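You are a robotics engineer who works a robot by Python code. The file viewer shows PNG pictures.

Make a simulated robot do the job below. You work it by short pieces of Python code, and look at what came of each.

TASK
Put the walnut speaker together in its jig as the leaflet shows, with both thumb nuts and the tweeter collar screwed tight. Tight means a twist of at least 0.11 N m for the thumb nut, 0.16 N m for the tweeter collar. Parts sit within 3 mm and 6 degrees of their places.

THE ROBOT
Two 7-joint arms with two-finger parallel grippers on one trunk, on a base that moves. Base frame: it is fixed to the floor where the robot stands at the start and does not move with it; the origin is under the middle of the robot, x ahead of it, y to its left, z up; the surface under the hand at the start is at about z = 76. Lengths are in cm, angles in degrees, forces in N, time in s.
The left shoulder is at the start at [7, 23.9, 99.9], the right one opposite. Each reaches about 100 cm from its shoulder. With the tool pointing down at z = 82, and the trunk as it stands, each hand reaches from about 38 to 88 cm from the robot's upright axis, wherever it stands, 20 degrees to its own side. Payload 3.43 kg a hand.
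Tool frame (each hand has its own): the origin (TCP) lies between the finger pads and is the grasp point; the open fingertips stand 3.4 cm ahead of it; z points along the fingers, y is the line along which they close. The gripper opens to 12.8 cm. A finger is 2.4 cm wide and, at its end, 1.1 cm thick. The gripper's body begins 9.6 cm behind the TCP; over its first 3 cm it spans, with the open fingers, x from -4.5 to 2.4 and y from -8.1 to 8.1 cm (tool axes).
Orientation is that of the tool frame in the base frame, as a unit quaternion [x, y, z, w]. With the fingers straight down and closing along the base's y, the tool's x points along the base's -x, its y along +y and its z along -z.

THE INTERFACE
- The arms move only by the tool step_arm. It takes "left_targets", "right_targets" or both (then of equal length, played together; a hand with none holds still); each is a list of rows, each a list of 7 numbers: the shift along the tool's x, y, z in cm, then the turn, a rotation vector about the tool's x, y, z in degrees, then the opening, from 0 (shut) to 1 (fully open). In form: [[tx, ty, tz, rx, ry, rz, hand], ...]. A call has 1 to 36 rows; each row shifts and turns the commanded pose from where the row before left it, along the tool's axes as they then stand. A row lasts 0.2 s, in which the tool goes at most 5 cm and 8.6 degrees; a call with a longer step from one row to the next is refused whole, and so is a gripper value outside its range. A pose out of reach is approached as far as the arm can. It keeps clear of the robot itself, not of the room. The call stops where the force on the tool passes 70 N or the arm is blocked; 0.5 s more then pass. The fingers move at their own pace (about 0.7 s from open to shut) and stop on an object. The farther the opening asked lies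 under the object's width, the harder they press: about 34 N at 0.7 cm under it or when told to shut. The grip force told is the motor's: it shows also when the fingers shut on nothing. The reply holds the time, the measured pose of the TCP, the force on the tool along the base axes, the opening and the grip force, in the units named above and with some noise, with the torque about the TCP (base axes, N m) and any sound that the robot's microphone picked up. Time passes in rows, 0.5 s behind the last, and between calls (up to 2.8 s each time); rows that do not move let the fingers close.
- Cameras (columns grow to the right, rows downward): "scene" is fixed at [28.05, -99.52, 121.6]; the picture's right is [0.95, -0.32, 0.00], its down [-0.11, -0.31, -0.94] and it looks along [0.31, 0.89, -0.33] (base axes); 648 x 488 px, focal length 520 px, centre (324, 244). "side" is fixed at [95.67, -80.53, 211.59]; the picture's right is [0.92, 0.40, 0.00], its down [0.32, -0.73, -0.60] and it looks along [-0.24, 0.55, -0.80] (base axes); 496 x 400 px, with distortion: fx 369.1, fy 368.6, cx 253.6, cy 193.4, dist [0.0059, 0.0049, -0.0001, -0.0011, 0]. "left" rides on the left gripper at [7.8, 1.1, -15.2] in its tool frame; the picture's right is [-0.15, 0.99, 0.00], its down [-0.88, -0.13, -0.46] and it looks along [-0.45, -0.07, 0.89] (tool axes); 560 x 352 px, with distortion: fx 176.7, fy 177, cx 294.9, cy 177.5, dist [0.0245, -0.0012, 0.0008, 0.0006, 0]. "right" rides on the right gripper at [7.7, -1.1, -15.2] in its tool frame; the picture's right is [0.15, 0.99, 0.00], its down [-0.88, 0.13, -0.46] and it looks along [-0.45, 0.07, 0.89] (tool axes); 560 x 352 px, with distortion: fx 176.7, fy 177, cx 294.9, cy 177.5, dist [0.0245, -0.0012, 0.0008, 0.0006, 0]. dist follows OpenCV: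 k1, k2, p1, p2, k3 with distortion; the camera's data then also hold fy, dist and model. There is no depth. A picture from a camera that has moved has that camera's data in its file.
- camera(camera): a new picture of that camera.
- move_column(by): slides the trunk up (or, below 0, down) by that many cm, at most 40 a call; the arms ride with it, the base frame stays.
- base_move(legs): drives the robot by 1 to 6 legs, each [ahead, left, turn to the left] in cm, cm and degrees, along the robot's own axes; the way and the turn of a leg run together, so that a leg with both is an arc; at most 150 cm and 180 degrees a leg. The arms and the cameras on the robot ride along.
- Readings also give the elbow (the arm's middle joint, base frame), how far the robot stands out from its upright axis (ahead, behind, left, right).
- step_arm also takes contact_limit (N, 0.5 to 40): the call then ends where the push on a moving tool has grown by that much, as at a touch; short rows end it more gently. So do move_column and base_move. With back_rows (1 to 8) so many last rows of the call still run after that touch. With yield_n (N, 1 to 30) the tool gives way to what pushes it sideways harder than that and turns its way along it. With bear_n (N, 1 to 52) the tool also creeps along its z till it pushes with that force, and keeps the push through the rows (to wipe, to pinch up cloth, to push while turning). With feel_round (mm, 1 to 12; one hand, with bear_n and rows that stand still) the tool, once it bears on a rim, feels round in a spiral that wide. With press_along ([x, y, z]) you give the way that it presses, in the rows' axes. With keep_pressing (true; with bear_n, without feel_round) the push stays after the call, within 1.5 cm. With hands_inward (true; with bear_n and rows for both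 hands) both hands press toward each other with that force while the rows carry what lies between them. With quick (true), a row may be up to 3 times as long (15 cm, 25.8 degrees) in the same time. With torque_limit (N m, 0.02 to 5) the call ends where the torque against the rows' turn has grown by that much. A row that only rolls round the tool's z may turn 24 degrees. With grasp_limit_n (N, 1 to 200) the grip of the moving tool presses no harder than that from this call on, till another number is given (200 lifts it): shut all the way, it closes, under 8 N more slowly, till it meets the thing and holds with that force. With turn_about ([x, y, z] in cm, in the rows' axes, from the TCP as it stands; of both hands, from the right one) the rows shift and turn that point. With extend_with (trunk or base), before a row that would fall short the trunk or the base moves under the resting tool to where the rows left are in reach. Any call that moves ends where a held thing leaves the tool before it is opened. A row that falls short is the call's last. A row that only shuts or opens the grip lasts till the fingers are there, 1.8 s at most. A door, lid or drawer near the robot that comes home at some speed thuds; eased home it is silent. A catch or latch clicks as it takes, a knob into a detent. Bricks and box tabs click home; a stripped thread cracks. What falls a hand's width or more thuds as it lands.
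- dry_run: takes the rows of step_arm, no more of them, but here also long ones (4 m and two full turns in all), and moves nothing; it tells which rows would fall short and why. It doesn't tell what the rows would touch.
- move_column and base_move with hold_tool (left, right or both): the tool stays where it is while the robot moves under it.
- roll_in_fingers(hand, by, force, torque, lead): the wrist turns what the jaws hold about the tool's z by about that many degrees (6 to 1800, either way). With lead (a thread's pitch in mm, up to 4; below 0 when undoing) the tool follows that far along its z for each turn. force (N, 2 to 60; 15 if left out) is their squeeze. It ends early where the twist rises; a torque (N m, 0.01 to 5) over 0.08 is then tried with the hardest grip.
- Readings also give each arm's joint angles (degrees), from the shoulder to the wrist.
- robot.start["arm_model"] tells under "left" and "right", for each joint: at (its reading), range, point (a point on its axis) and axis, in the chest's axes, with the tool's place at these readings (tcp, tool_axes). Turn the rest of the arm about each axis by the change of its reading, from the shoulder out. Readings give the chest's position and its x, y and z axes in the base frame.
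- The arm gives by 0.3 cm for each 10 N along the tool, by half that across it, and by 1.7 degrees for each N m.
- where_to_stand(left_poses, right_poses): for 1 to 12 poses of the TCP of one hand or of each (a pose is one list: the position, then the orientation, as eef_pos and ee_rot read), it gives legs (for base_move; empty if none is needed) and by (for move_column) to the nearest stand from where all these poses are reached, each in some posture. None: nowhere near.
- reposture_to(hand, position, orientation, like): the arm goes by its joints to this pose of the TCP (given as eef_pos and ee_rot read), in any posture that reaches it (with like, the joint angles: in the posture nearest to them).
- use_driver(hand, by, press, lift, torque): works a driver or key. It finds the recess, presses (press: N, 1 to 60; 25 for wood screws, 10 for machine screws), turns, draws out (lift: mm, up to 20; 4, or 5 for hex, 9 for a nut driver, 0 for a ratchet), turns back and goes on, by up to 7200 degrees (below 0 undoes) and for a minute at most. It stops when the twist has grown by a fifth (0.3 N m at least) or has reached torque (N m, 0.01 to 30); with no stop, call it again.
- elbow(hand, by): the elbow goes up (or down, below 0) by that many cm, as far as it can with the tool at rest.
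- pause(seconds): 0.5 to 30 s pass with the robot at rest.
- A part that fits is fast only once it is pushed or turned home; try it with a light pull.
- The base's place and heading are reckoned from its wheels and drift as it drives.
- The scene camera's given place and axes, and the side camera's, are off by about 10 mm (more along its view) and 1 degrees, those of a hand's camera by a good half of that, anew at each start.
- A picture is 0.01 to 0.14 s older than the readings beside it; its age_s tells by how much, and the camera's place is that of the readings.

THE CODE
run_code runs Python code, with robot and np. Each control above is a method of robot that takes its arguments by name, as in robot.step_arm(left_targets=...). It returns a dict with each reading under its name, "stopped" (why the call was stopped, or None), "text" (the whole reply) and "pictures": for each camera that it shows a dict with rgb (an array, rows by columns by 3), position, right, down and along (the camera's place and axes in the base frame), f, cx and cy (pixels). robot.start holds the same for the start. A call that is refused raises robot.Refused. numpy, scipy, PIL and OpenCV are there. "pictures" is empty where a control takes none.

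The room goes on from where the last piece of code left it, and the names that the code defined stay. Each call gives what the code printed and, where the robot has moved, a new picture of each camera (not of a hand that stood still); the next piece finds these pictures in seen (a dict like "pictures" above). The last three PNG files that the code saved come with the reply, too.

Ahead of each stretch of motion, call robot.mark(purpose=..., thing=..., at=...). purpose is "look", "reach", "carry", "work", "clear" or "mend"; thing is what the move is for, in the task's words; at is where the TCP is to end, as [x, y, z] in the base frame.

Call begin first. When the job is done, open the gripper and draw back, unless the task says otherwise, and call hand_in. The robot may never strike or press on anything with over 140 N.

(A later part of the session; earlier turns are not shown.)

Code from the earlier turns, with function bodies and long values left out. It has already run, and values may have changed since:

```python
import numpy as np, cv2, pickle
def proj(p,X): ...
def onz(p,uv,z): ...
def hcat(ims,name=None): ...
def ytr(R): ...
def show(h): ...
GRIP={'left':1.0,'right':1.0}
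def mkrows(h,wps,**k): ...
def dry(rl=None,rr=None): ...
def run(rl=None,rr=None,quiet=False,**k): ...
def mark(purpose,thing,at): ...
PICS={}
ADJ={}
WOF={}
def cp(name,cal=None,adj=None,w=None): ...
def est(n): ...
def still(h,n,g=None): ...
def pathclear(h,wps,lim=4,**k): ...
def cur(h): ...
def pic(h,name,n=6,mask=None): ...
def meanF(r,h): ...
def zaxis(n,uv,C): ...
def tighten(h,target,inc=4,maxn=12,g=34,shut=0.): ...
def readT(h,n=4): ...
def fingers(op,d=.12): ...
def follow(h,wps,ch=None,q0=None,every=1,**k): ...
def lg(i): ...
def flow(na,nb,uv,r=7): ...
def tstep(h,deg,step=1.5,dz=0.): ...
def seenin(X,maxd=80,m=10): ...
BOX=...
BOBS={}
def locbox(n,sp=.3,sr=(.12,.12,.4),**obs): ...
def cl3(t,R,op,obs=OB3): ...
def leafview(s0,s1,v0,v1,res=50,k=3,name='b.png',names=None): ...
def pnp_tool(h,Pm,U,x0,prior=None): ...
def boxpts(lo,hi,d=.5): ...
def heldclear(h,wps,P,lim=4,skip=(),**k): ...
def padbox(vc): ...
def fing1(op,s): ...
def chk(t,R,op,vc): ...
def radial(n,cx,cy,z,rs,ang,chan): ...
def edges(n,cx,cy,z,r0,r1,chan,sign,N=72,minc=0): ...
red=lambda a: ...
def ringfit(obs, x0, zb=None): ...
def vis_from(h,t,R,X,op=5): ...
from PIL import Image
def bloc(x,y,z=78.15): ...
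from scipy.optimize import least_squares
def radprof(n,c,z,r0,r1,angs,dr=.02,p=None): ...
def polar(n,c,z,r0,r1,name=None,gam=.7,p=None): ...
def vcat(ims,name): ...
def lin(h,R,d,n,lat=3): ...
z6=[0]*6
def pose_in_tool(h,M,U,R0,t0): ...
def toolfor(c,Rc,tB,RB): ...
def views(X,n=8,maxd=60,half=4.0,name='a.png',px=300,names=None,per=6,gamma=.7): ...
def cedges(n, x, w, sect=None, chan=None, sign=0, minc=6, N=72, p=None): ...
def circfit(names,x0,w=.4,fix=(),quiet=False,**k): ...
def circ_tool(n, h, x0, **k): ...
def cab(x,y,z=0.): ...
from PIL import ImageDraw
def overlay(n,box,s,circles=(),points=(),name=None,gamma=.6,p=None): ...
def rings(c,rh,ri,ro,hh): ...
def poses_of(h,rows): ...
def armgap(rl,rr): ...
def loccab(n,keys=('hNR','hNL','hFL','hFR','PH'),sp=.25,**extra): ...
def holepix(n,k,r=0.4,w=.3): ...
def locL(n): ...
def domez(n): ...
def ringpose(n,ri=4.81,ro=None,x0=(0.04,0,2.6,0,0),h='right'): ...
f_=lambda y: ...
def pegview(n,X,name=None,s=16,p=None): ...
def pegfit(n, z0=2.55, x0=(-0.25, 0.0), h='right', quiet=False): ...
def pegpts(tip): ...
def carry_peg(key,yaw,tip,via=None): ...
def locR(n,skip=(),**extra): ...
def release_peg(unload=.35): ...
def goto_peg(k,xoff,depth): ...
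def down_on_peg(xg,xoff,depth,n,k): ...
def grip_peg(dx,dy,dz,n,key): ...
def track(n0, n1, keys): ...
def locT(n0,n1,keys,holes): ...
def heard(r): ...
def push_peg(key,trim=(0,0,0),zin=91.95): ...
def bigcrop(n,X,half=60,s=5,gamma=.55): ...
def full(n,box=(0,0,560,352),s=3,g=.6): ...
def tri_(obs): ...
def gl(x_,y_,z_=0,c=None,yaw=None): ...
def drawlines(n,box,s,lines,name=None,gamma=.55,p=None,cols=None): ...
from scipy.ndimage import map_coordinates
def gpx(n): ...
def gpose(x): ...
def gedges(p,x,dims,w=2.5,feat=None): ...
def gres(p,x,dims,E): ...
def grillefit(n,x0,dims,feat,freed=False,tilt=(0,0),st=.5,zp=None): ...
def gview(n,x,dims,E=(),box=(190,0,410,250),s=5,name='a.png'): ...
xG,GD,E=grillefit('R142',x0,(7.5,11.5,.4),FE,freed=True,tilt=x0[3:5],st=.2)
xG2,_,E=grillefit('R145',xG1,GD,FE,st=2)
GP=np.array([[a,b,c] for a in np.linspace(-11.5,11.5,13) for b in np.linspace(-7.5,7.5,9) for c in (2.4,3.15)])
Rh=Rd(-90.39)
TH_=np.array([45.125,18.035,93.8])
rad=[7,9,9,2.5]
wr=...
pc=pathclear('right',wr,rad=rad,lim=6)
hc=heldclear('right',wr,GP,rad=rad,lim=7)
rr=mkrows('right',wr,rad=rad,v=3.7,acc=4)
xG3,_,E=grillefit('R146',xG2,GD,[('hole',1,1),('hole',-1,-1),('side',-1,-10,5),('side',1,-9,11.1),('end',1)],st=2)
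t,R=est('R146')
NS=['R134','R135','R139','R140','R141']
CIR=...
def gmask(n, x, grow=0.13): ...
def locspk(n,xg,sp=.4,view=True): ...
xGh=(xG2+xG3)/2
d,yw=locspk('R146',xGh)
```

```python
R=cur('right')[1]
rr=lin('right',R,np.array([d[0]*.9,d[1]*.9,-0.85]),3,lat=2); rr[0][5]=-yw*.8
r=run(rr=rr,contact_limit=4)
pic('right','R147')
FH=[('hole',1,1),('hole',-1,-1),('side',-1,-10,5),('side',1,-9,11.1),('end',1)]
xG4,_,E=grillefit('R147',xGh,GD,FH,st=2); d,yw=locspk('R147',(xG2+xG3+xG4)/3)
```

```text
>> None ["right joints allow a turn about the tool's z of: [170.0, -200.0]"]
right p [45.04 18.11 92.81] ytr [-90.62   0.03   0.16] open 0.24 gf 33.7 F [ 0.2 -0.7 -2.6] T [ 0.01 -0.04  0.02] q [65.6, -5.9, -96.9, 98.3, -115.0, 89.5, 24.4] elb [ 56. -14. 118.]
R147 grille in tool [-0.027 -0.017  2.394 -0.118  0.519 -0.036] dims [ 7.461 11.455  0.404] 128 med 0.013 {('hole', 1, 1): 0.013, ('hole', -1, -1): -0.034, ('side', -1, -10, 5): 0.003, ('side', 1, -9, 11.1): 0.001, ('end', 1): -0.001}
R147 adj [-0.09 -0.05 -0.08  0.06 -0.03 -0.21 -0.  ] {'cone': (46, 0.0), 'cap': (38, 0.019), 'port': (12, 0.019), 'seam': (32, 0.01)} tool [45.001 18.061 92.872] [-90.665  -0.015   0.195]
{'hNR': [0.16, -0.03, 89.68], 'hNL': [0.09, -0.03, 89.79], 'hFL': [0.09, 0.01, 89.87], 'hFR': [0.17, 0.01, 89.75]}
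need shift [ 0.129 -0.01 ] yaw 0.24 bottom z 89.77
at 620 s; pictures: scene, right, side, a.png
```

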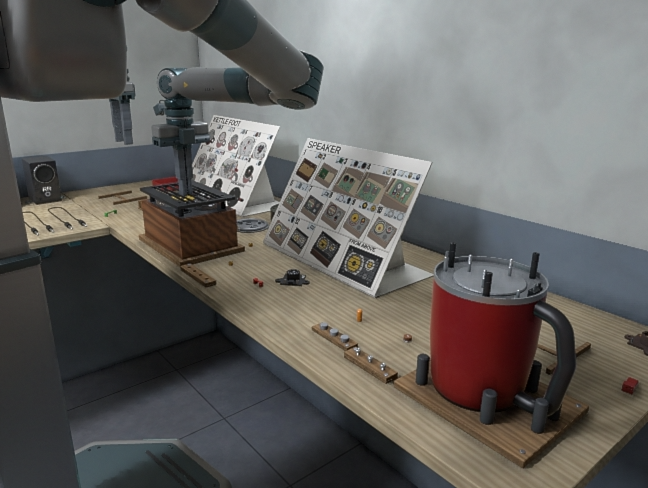

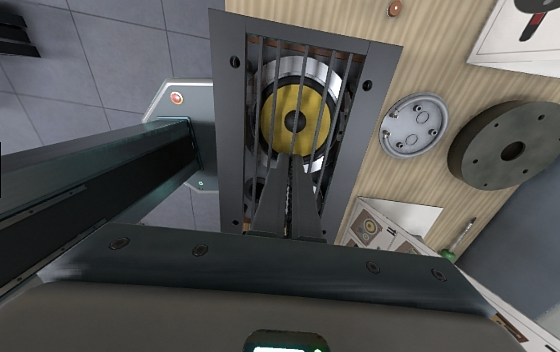

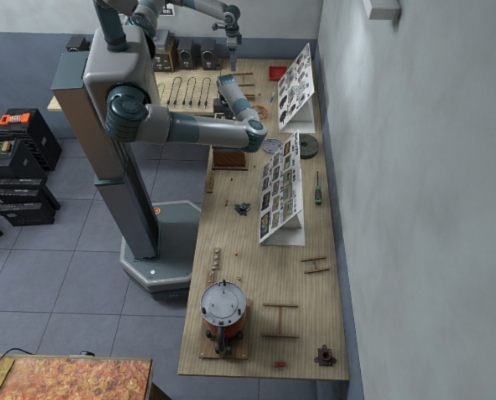

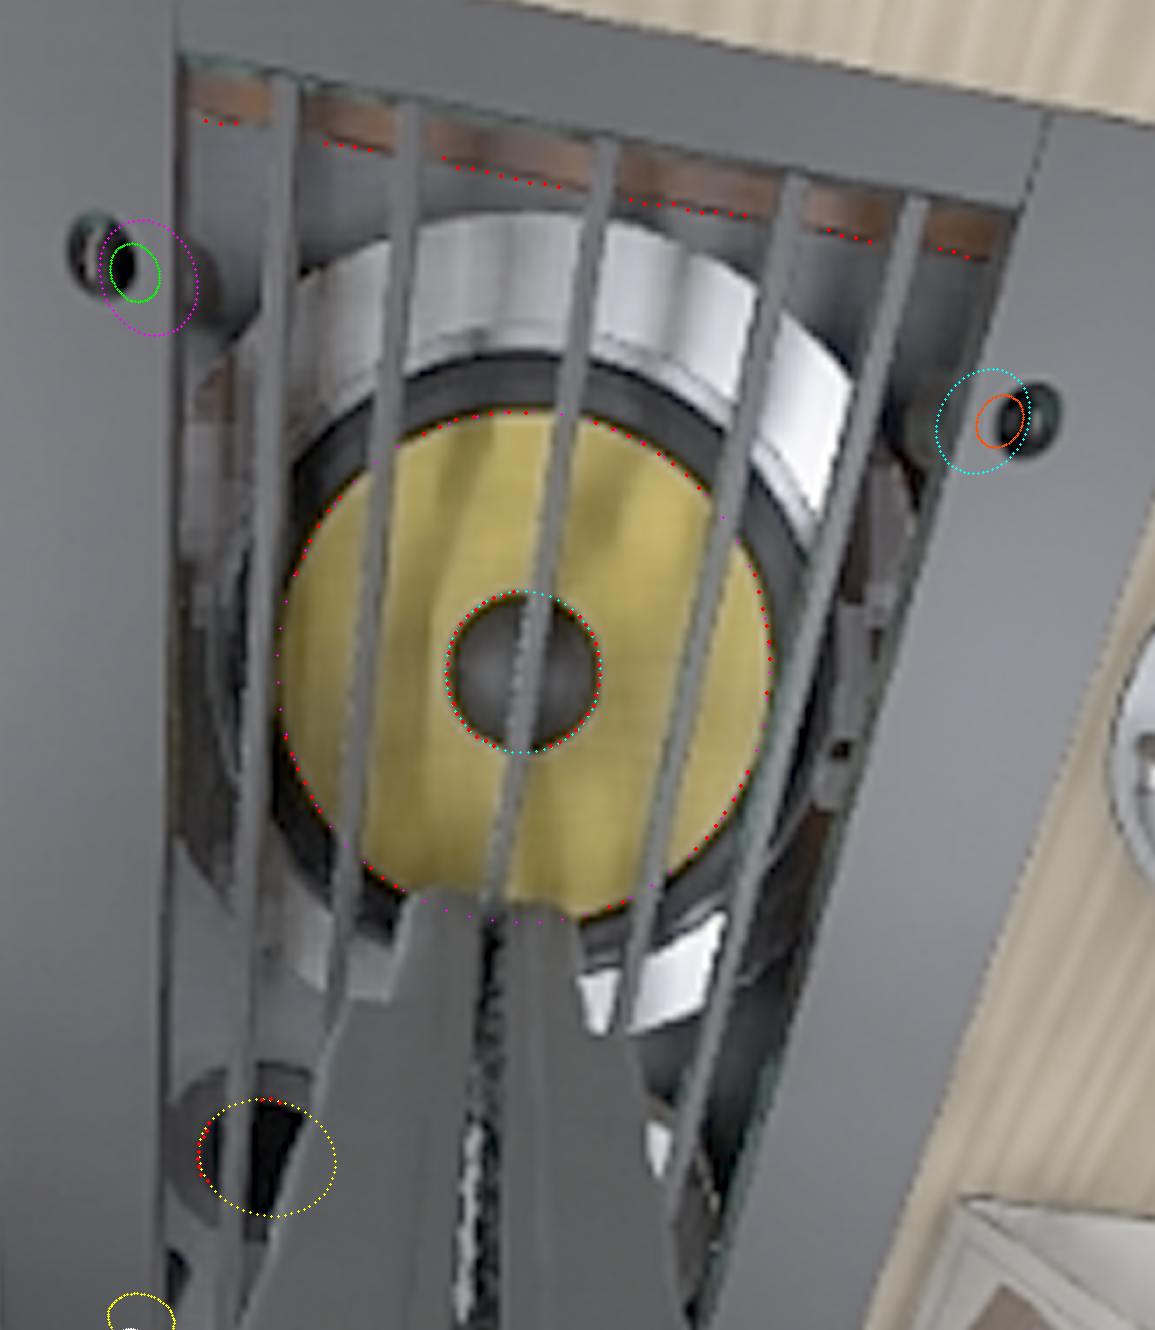

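```python
R=cur('right')[1]
rr=lin('right',R,np.array([0.11,0,-0.25]),2,lat=1); rr[0][5]=-0.25
r=run(rr=rr,contact_limit=4)
pic('right','R148')
xG5,_,E=grillefit('R148',xGh,GD,FH,st=2); d,yw=locspk('R148',(xG2+xG3+xG4+xG5)/4)
```

```text
>> None ["right joints allow a turn about the tool's z of: [170.0, -200.0]"]
right p [45.16 18.06 92.53] ytr [-90.04   0.16  -0.03] open 0.24 gf 33.9 F [ 0.5 -0.2 -1.2] T [-0.03 -0.01  0.02] q [65.5, -5.8, -97.1, 97.8, -114.9, 89.2, 23.6] elb [ 56. -14. 118.]
R148 grille in tool [-0.025 -0.017  2.398 -0.125  0.476 -0.011] dims [ 7.461 11.455  0.404] 128 med 0.013 {('hole', 1, 1): 0.014, ('hole', -1, -1): -0.029, ('side', -1, -10, 5): -0.0, ('side', 1, -9, 11.1): 0.006, ('end', 1): 0.001}
R148 adj [-0.18 -0.    0.03  0.11 -0.06 -0.36  0.02] {'cone': (44, 0.0), 'cap': (38, 0.019), 'port': (15, 0.039), 'seam': (32, 0.011)} tool [45.11  18.042 92.577] [-90.348   0.082   0.187]
{'hNR': [0.01, 0.02, 89.39], 'hNL': [0.03, 0.02, 89.49], 'hFL': [0.03, 0.01, 89.56], 'hFR': [0.01, 0.01, 89.47]}
need shift [0.02  0.015] yaw -0.07 bottom z 89.48
at 621 s; pictures: scene, side, a.png
```

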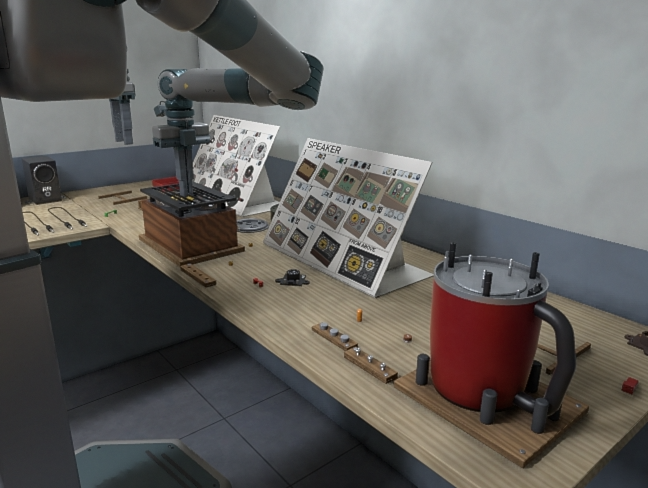

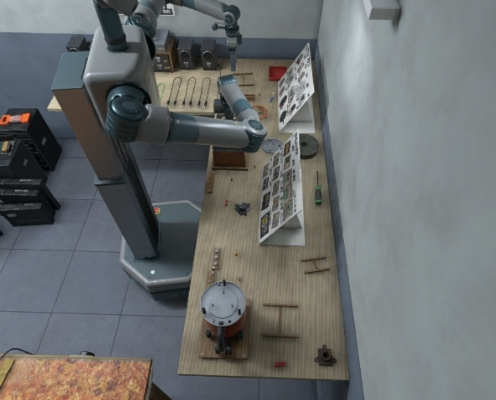

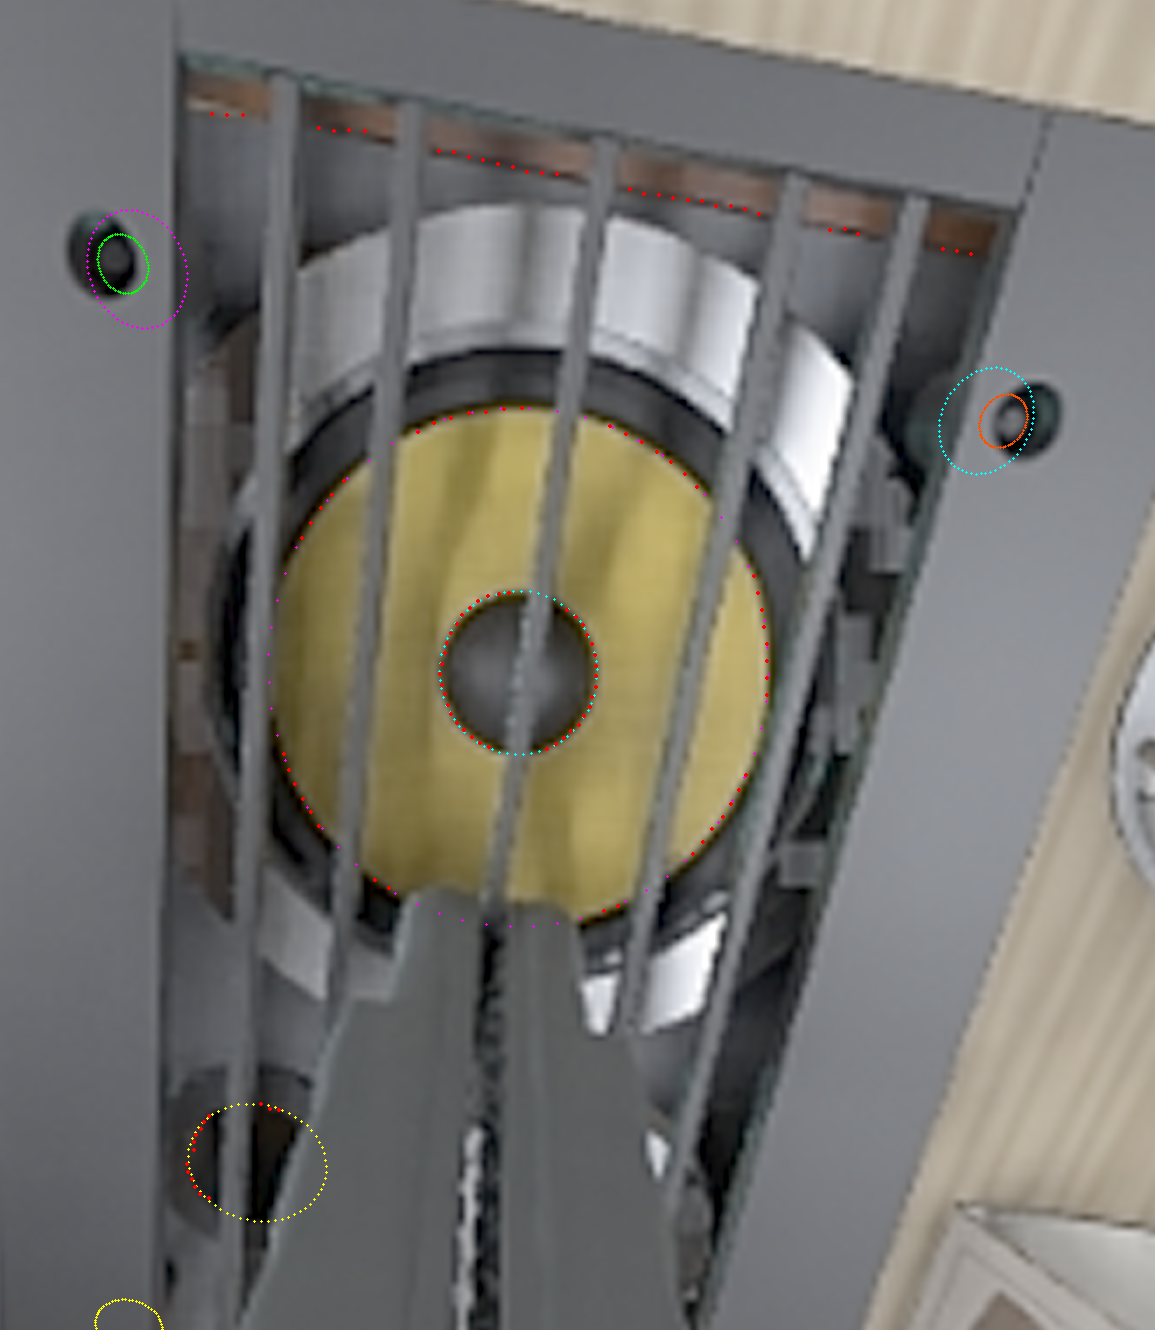

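```python
mark('work','grille',[45.125,18.035,91.75])
r=run(rr=still('right',6),bear_n=8); print(heard(r))
pic('right','R149')
xG6,_,E=grillefit('R149',xGh,GD,FH,st=2); d,yw=locspk('R149',xG6)
```

```text
>> None ["right joints allow a turn about the tool's z of: [170.0, -200.0]", 'heard: snap']
right p [45.09 18.01 92.1 ] ytr [-90.04  -0.03   0.25] open 0.24 gf 33.6 F [ 0.  -1.3  8.7] T [-0.01 -0.02 -0.01] q [65.1, -5.9, -97.5, 97.4, -115.5, 88.8, 23.4] elb [ 55. -14. 118.]
['heard: snap']
R149 grille in tool [-0.019 -0.015  2.412 -0.129  0.364  0.074] dims [ 7.461 11.455  0.404] 127 med 0.012 {('hole', 1, 1): 0.011, ('hole', -1, -1): -0.009, ('side', -1, -10, 5): 0.002, ('side', 1, -9, 11.1): 0.001, ('end', 1): 0.002}
R149 adj [-0.04  0.02  0.01  0.15 -0.09 -0.29  0.02] {'cone': (42, 0.003), 'cap': (38, 0.004), 'port': (10, 0.032), 'seam': (19, 0.007)} tool [45.098 18.059 92.017] [-90.304  -0.1     0.199]
{'hNR': [0.03, -0.01, 88.8], 'hNL': [0.03, -0.01, 88.94], 'hFL': [0.03, -0.02, 89.01], 'hFR': [0.03, -0.02, 88.87]}
need shift [ 0.03  -0.015] yaw -0.01 bottom z 88.91
at 622 s; pictures: scene, right, side, a.png
```

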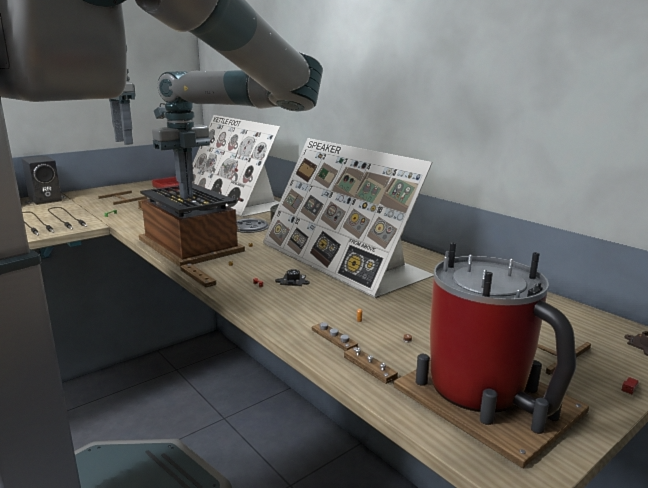

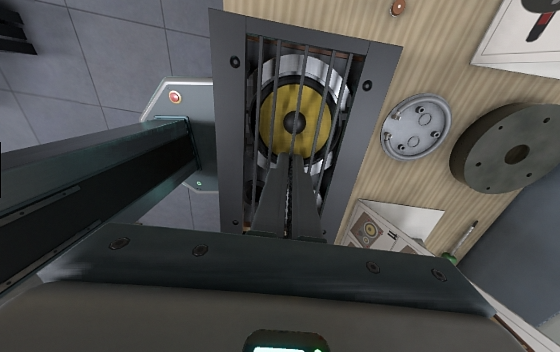

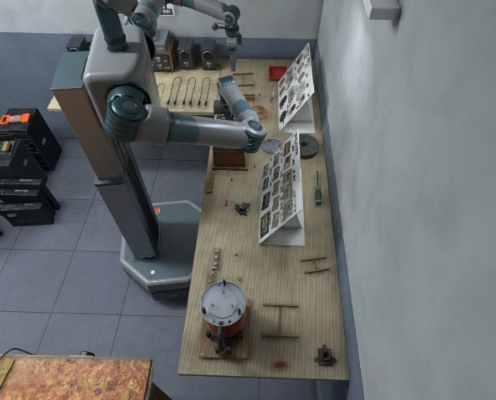

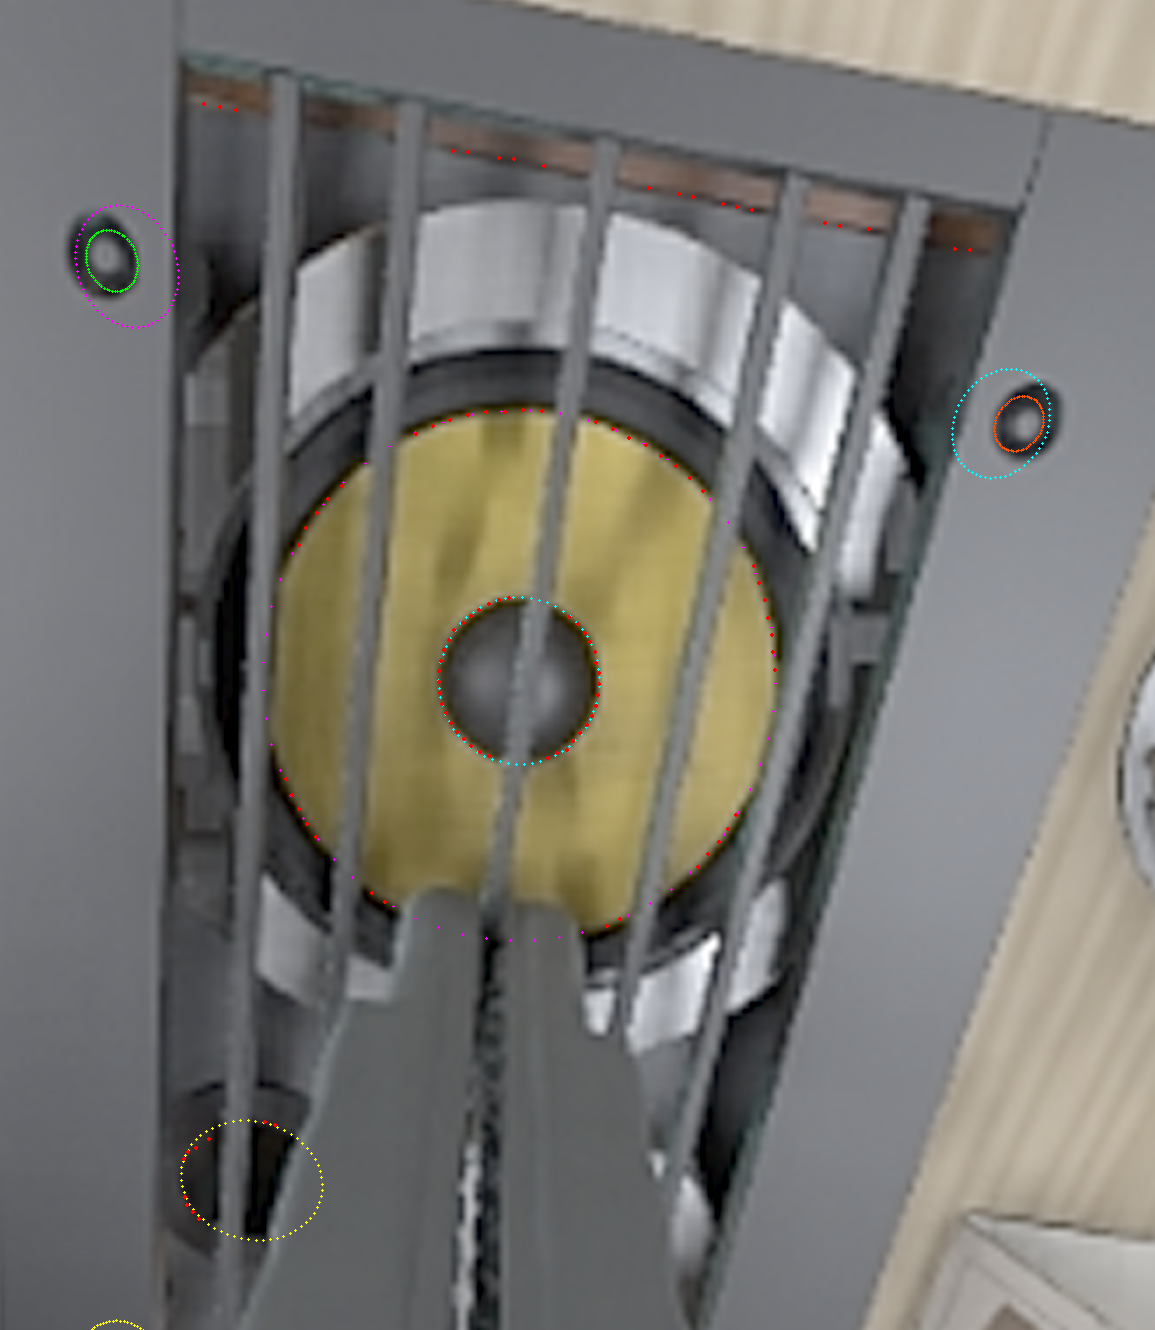

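```python
r=run(rr=still('right',5),bear_n=20); print(heard(r))
pic('right','R150')
xG7,_,E=grillefit('R150',xGh,GD,FH,st=2); d,yw=locspk('R150',xG7)
```

```text
>> None ["right joints allow a turn about the tool's z of: [170.0, -200.0]"]
right p [45.09 18.01 92.1 ] ytr [-90.04  -0.03   0.25] open 0.24 gf 34.2 F [ 1.  -2.7 19. ] T [-0.07 -0.01 -0.03] q [65.1, -6.0, -97.5, 97.2, -115.5, 88.8, 23.3] elb [ 55. -14. 118.]
[]
R150 grille in tool [-0.038 -0.038  2.379 -0.17   0.688 -0.013] dims [ 7.461 11.455  0.404] 128 med 0.014 {('hole', 1, 1): 0.007, ('hole', -1, -1): -0.004, ('side', -1, -10, 5): 0.01, ('side', 1, -9, 11.1): 0.001, ('end', 1): -0.003}
R150 adj [-0.04  0.03 -0.    0.14 -0.1  -0.42 -0.  ] {'cone': (40, 0.002), 'cap': (38, 0.02), 'port': (10, 0.032), 'seam': (20, 0.012)} tool [45.086 18.057 92.011] [-90.422  -0.084   0.288]
{'hNR': [0.06, 0.0, 88.77], 'hNL': [0.06, 0.0, 89.0], 'hFL': [0.06, 0.01, 89.09], 'hFR': [0.06, 0.0, 88.86]}
need shift [0.06  0.003] yaw 0.02 bottom z 88.93
at 623 s; pictures: scene, side, a.png
```

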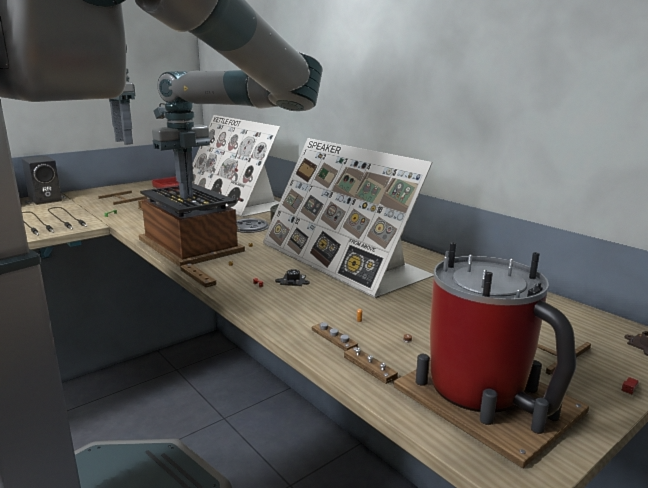

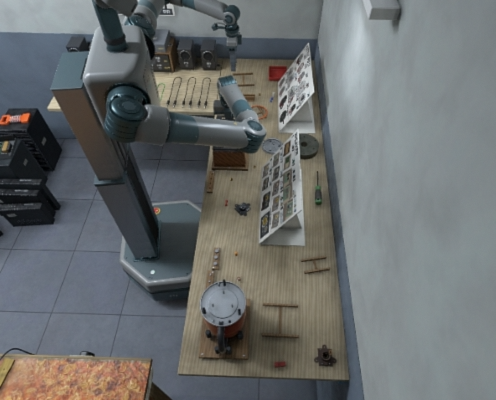

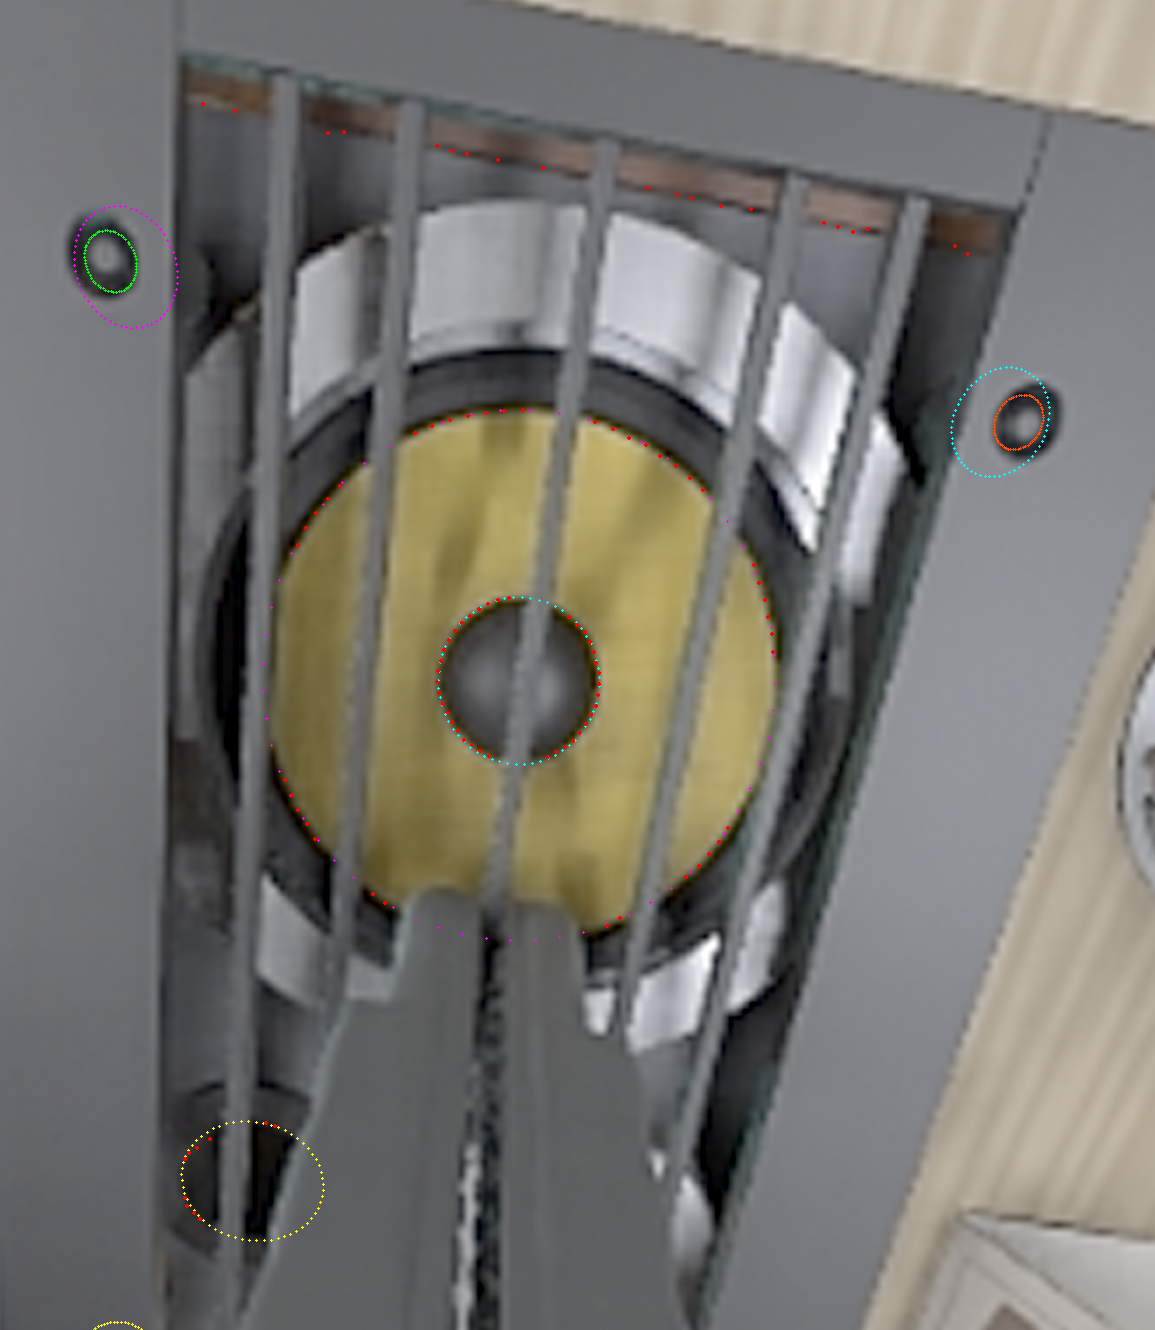

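```python
t,R=cur('right'); mark('clear','grille',[44,6,106]); o=1.15/12.8
r=run(rr=[[0,0,-0.45,0,0,0,GRIP['right']],z6+[o],[0,0,-0.7,0,0,0,o],[0,0,-1.3,0,0,0,o],[0,0,-1.6,0,0,0,o]]); print(heard(r))
pic('right','R151')
t,R=cur('right'); wr=[(t+[0,-1,5],R,0.5),(np.array([44,6,106.]),R,1.0)]
print(pathclear('right',wr,rad=3,lim=6)); rr=mkrows('right',wr,rad=3,v=4,acc=2); print(len(rr)); dry(None,rr); print(armgap([z6+[GRIP['left']]],rr))
```

```text
>> None ["right joints allow a turn about the tool's z of: [160.0, -200.0]"]
right p [45.   18.15 95.42] ytr [-90.04  -0.03   0.25] open 1.12 gf 0.1 F [-0.2 -0.7 -0.1] T [ 0.04 -0.03  0.01] q [67.5, -5.9, -95.3, 100.0, -112.9, 91.3, 25.0] elb [ 56. -14. 120.]
[]
{}
7
7 rows: every row is in reach
(np.float64(19.7), 0, 7)
at 625 s; pictures: scene, right, side
```

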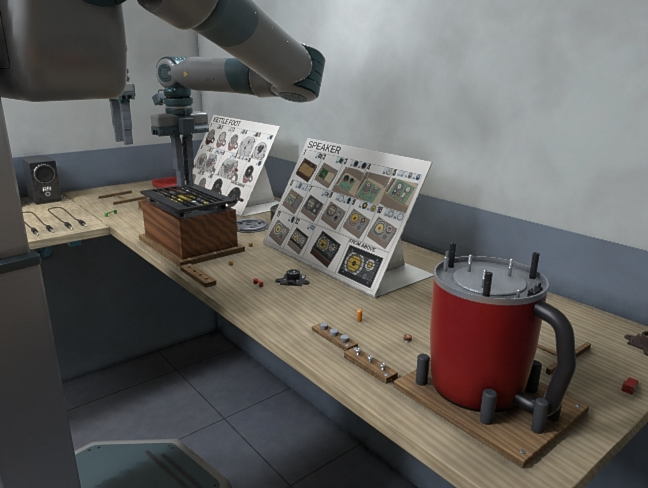

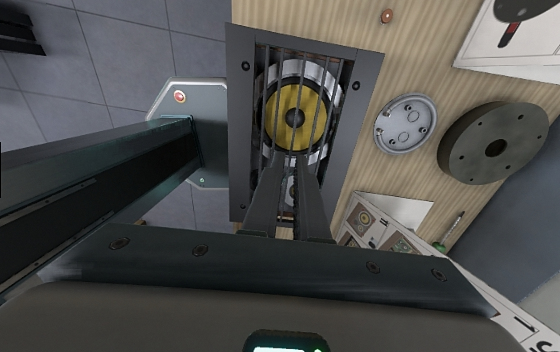

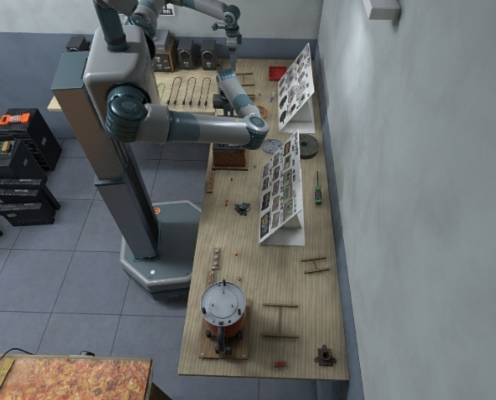

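```python
r=run(rr=rr); print(heard(r))
pic('right','R152')
overlay('R152',(220,0,390,190),7,name='a.png',gamma=.55)
sc=np.mean([robot.camera(camera='scene')['pictures']['scene']['rgb'].astype(float) for _ in range(6)],0)
Image.fromarray(((sc/255.)**.55*255).astype(np.uint8)).crop((125,165,260,275)).resize((1350,1100),Image.BICUBIC).save('b.png')
```

```text
>> None ["right joints allow a turn about the tool's z of: [140.0, -210.0]"]
right p [ 44.17   5.93 106.07] ytr [-90.04  -0.06   0.09] open 12.8 gf 0.1 F [-0.1 -0.3  0.3] T [-0.01 -0.02  0.01] q [77.6, 7.5, -89.5, 125.4, -101.0, 96.0, 35.4] elb [ 61. -24. 127.]
[]
at 627 s; pictures: scene, right, side, a.png, b.png
```

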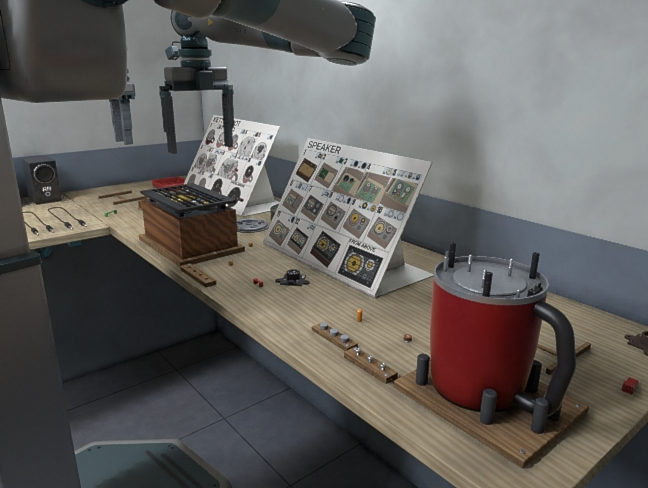

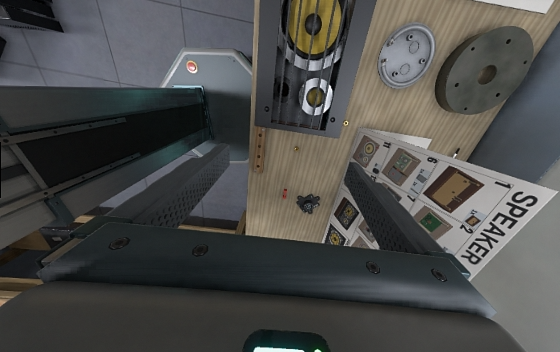

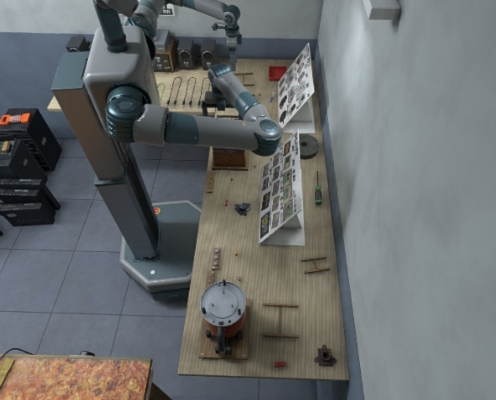

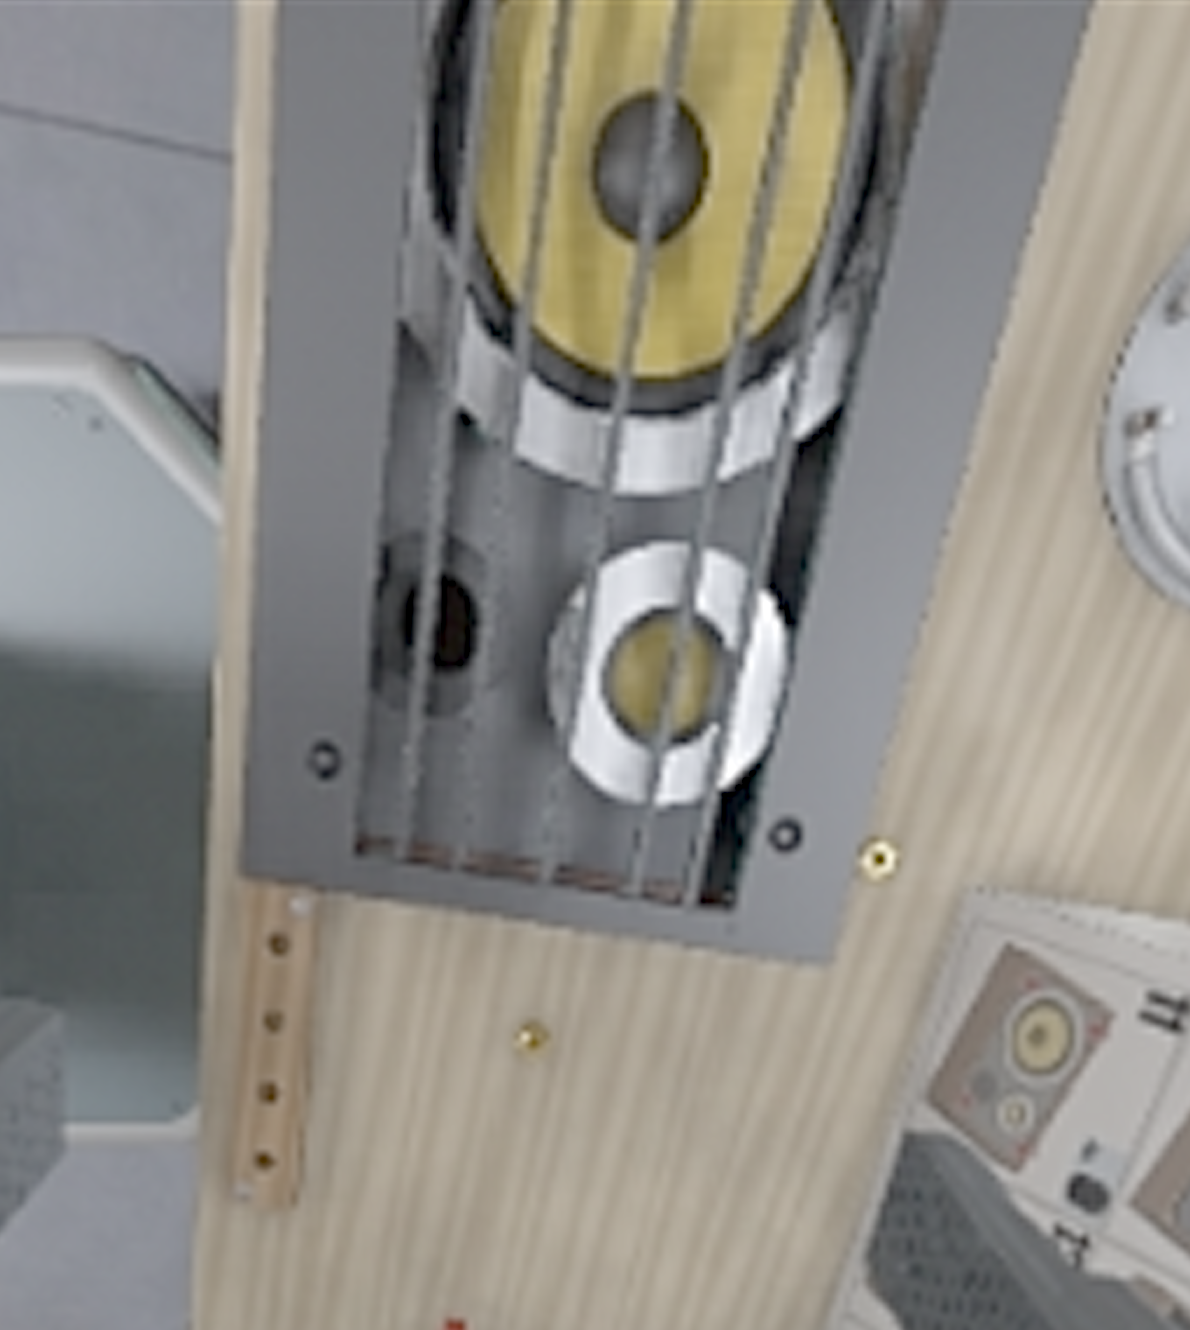

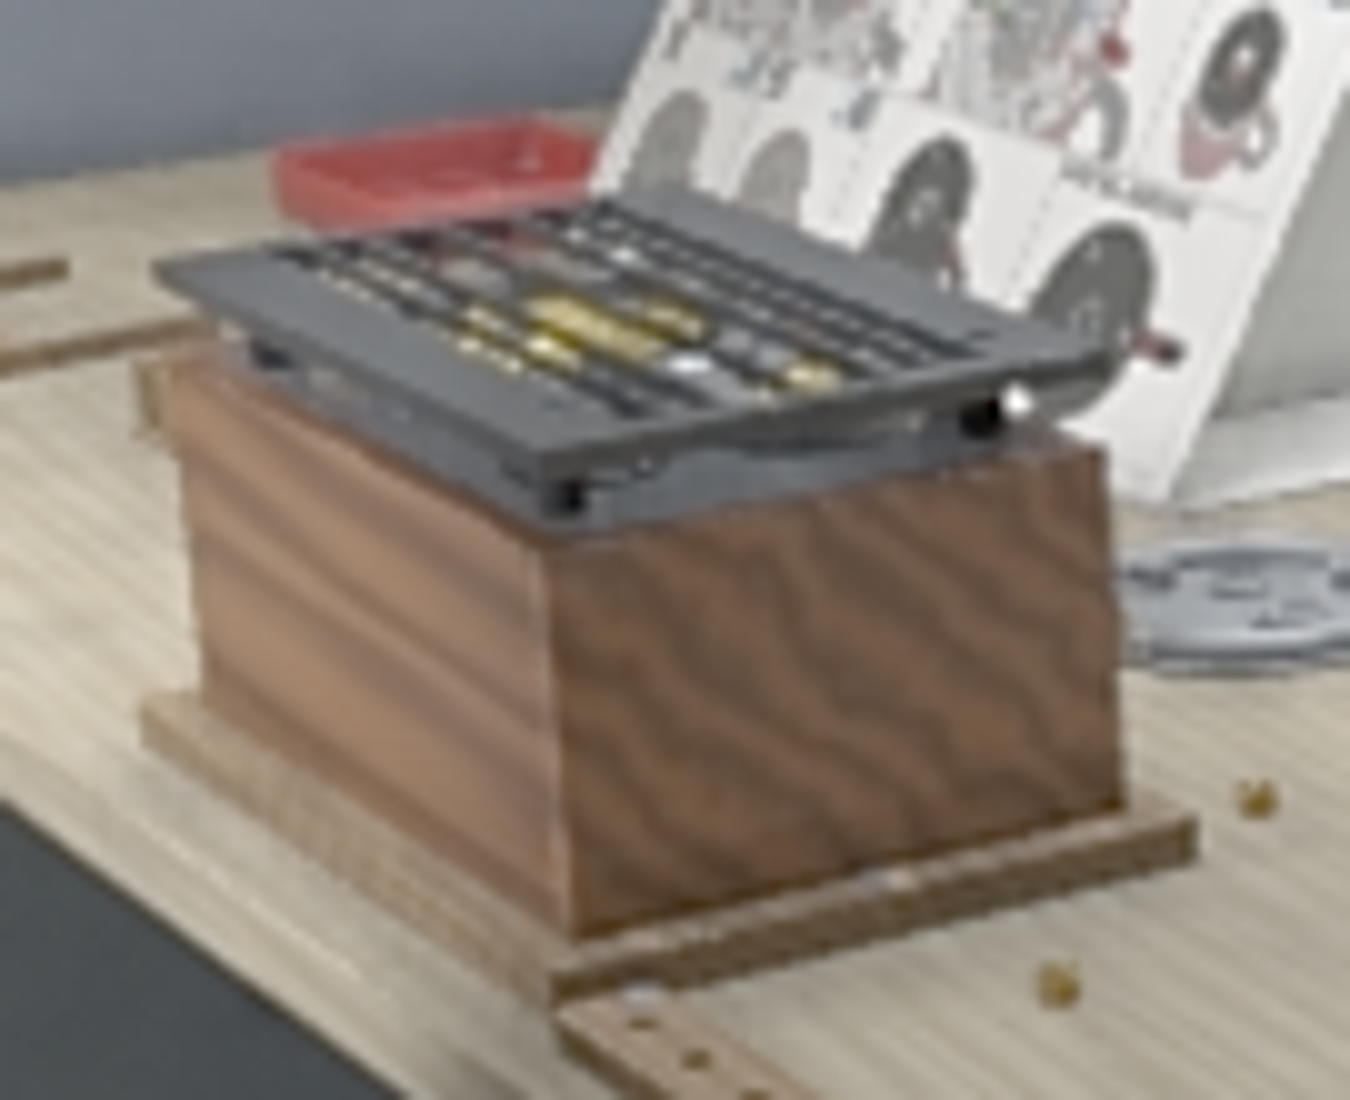

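```python
sd=np.mean([robot.camera(camera='side')['pictures']['side']['rgb'].astype(float) for _ in range(4)],0)
s0=robot.start['pictures']
g=lambda a:Image.fromarray(((np.asarray(a,float)/255.)**.75*255).astype(np.uint8))
hcat([g(s0['side']['rgb']).crop((130,30,360,390)).resize((828,1296),Image.BICUBIC),g(sd).crop((130,30,360,390)).resize((828,1296),Image.BICUBIC)],'a.png')
A=g(s0['scene']['rgb']).crop((0,110,648,420)).resize((1620,775),Image.BICUBIC); B=g(sc).crop((0,110,648,420)).resize((1620,775),Image.BICUBIC)
im=Image.new('RGB',(1620,1555)); im.paste(A,(0,0)); im.paste(B,(0,780)); im.save('b.png')
src=np.float32([[306,139],[433,162],[374,297],[264,243]]); M=cv2.getPerspectiveTransform(src,np.float32([[0,0],[1500,0],[1500,1090],[0,1090]]))
Image.fromarray(cv2.warpPerspective(sc.astype(np.uint8),M,(1500,1090),flags=cv2.INTER_CUBIC)).save('c.png')
show('left'); show('right')
```

```text
left p [ 44.89  57.62 101.15] ytr [ 0.09 -0.    0.  ] open 6.24 gf 0.1 F [-0.   0.8  0.3] T [-0.   -0.01 -0.01] q [53.3, 84.8, -67.7, 108.2, 82.2, -77.4, 15.6] elb [ 12.  63. 133.]
right p [ 44.17   5.93 106.07] ytr [-90.04  -0.06   0.09] open 12.8 gf 0.1 F [-0.1 -0.3  0.3] T [-0.01 -0.02  0.01] q [77.6, 7.5, -89.5, 125.4, -101.0, 96.0, 35.4] elb [ 61. -24. 127.]
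at 627 s; pictures: a.png, b.png, c.png
```

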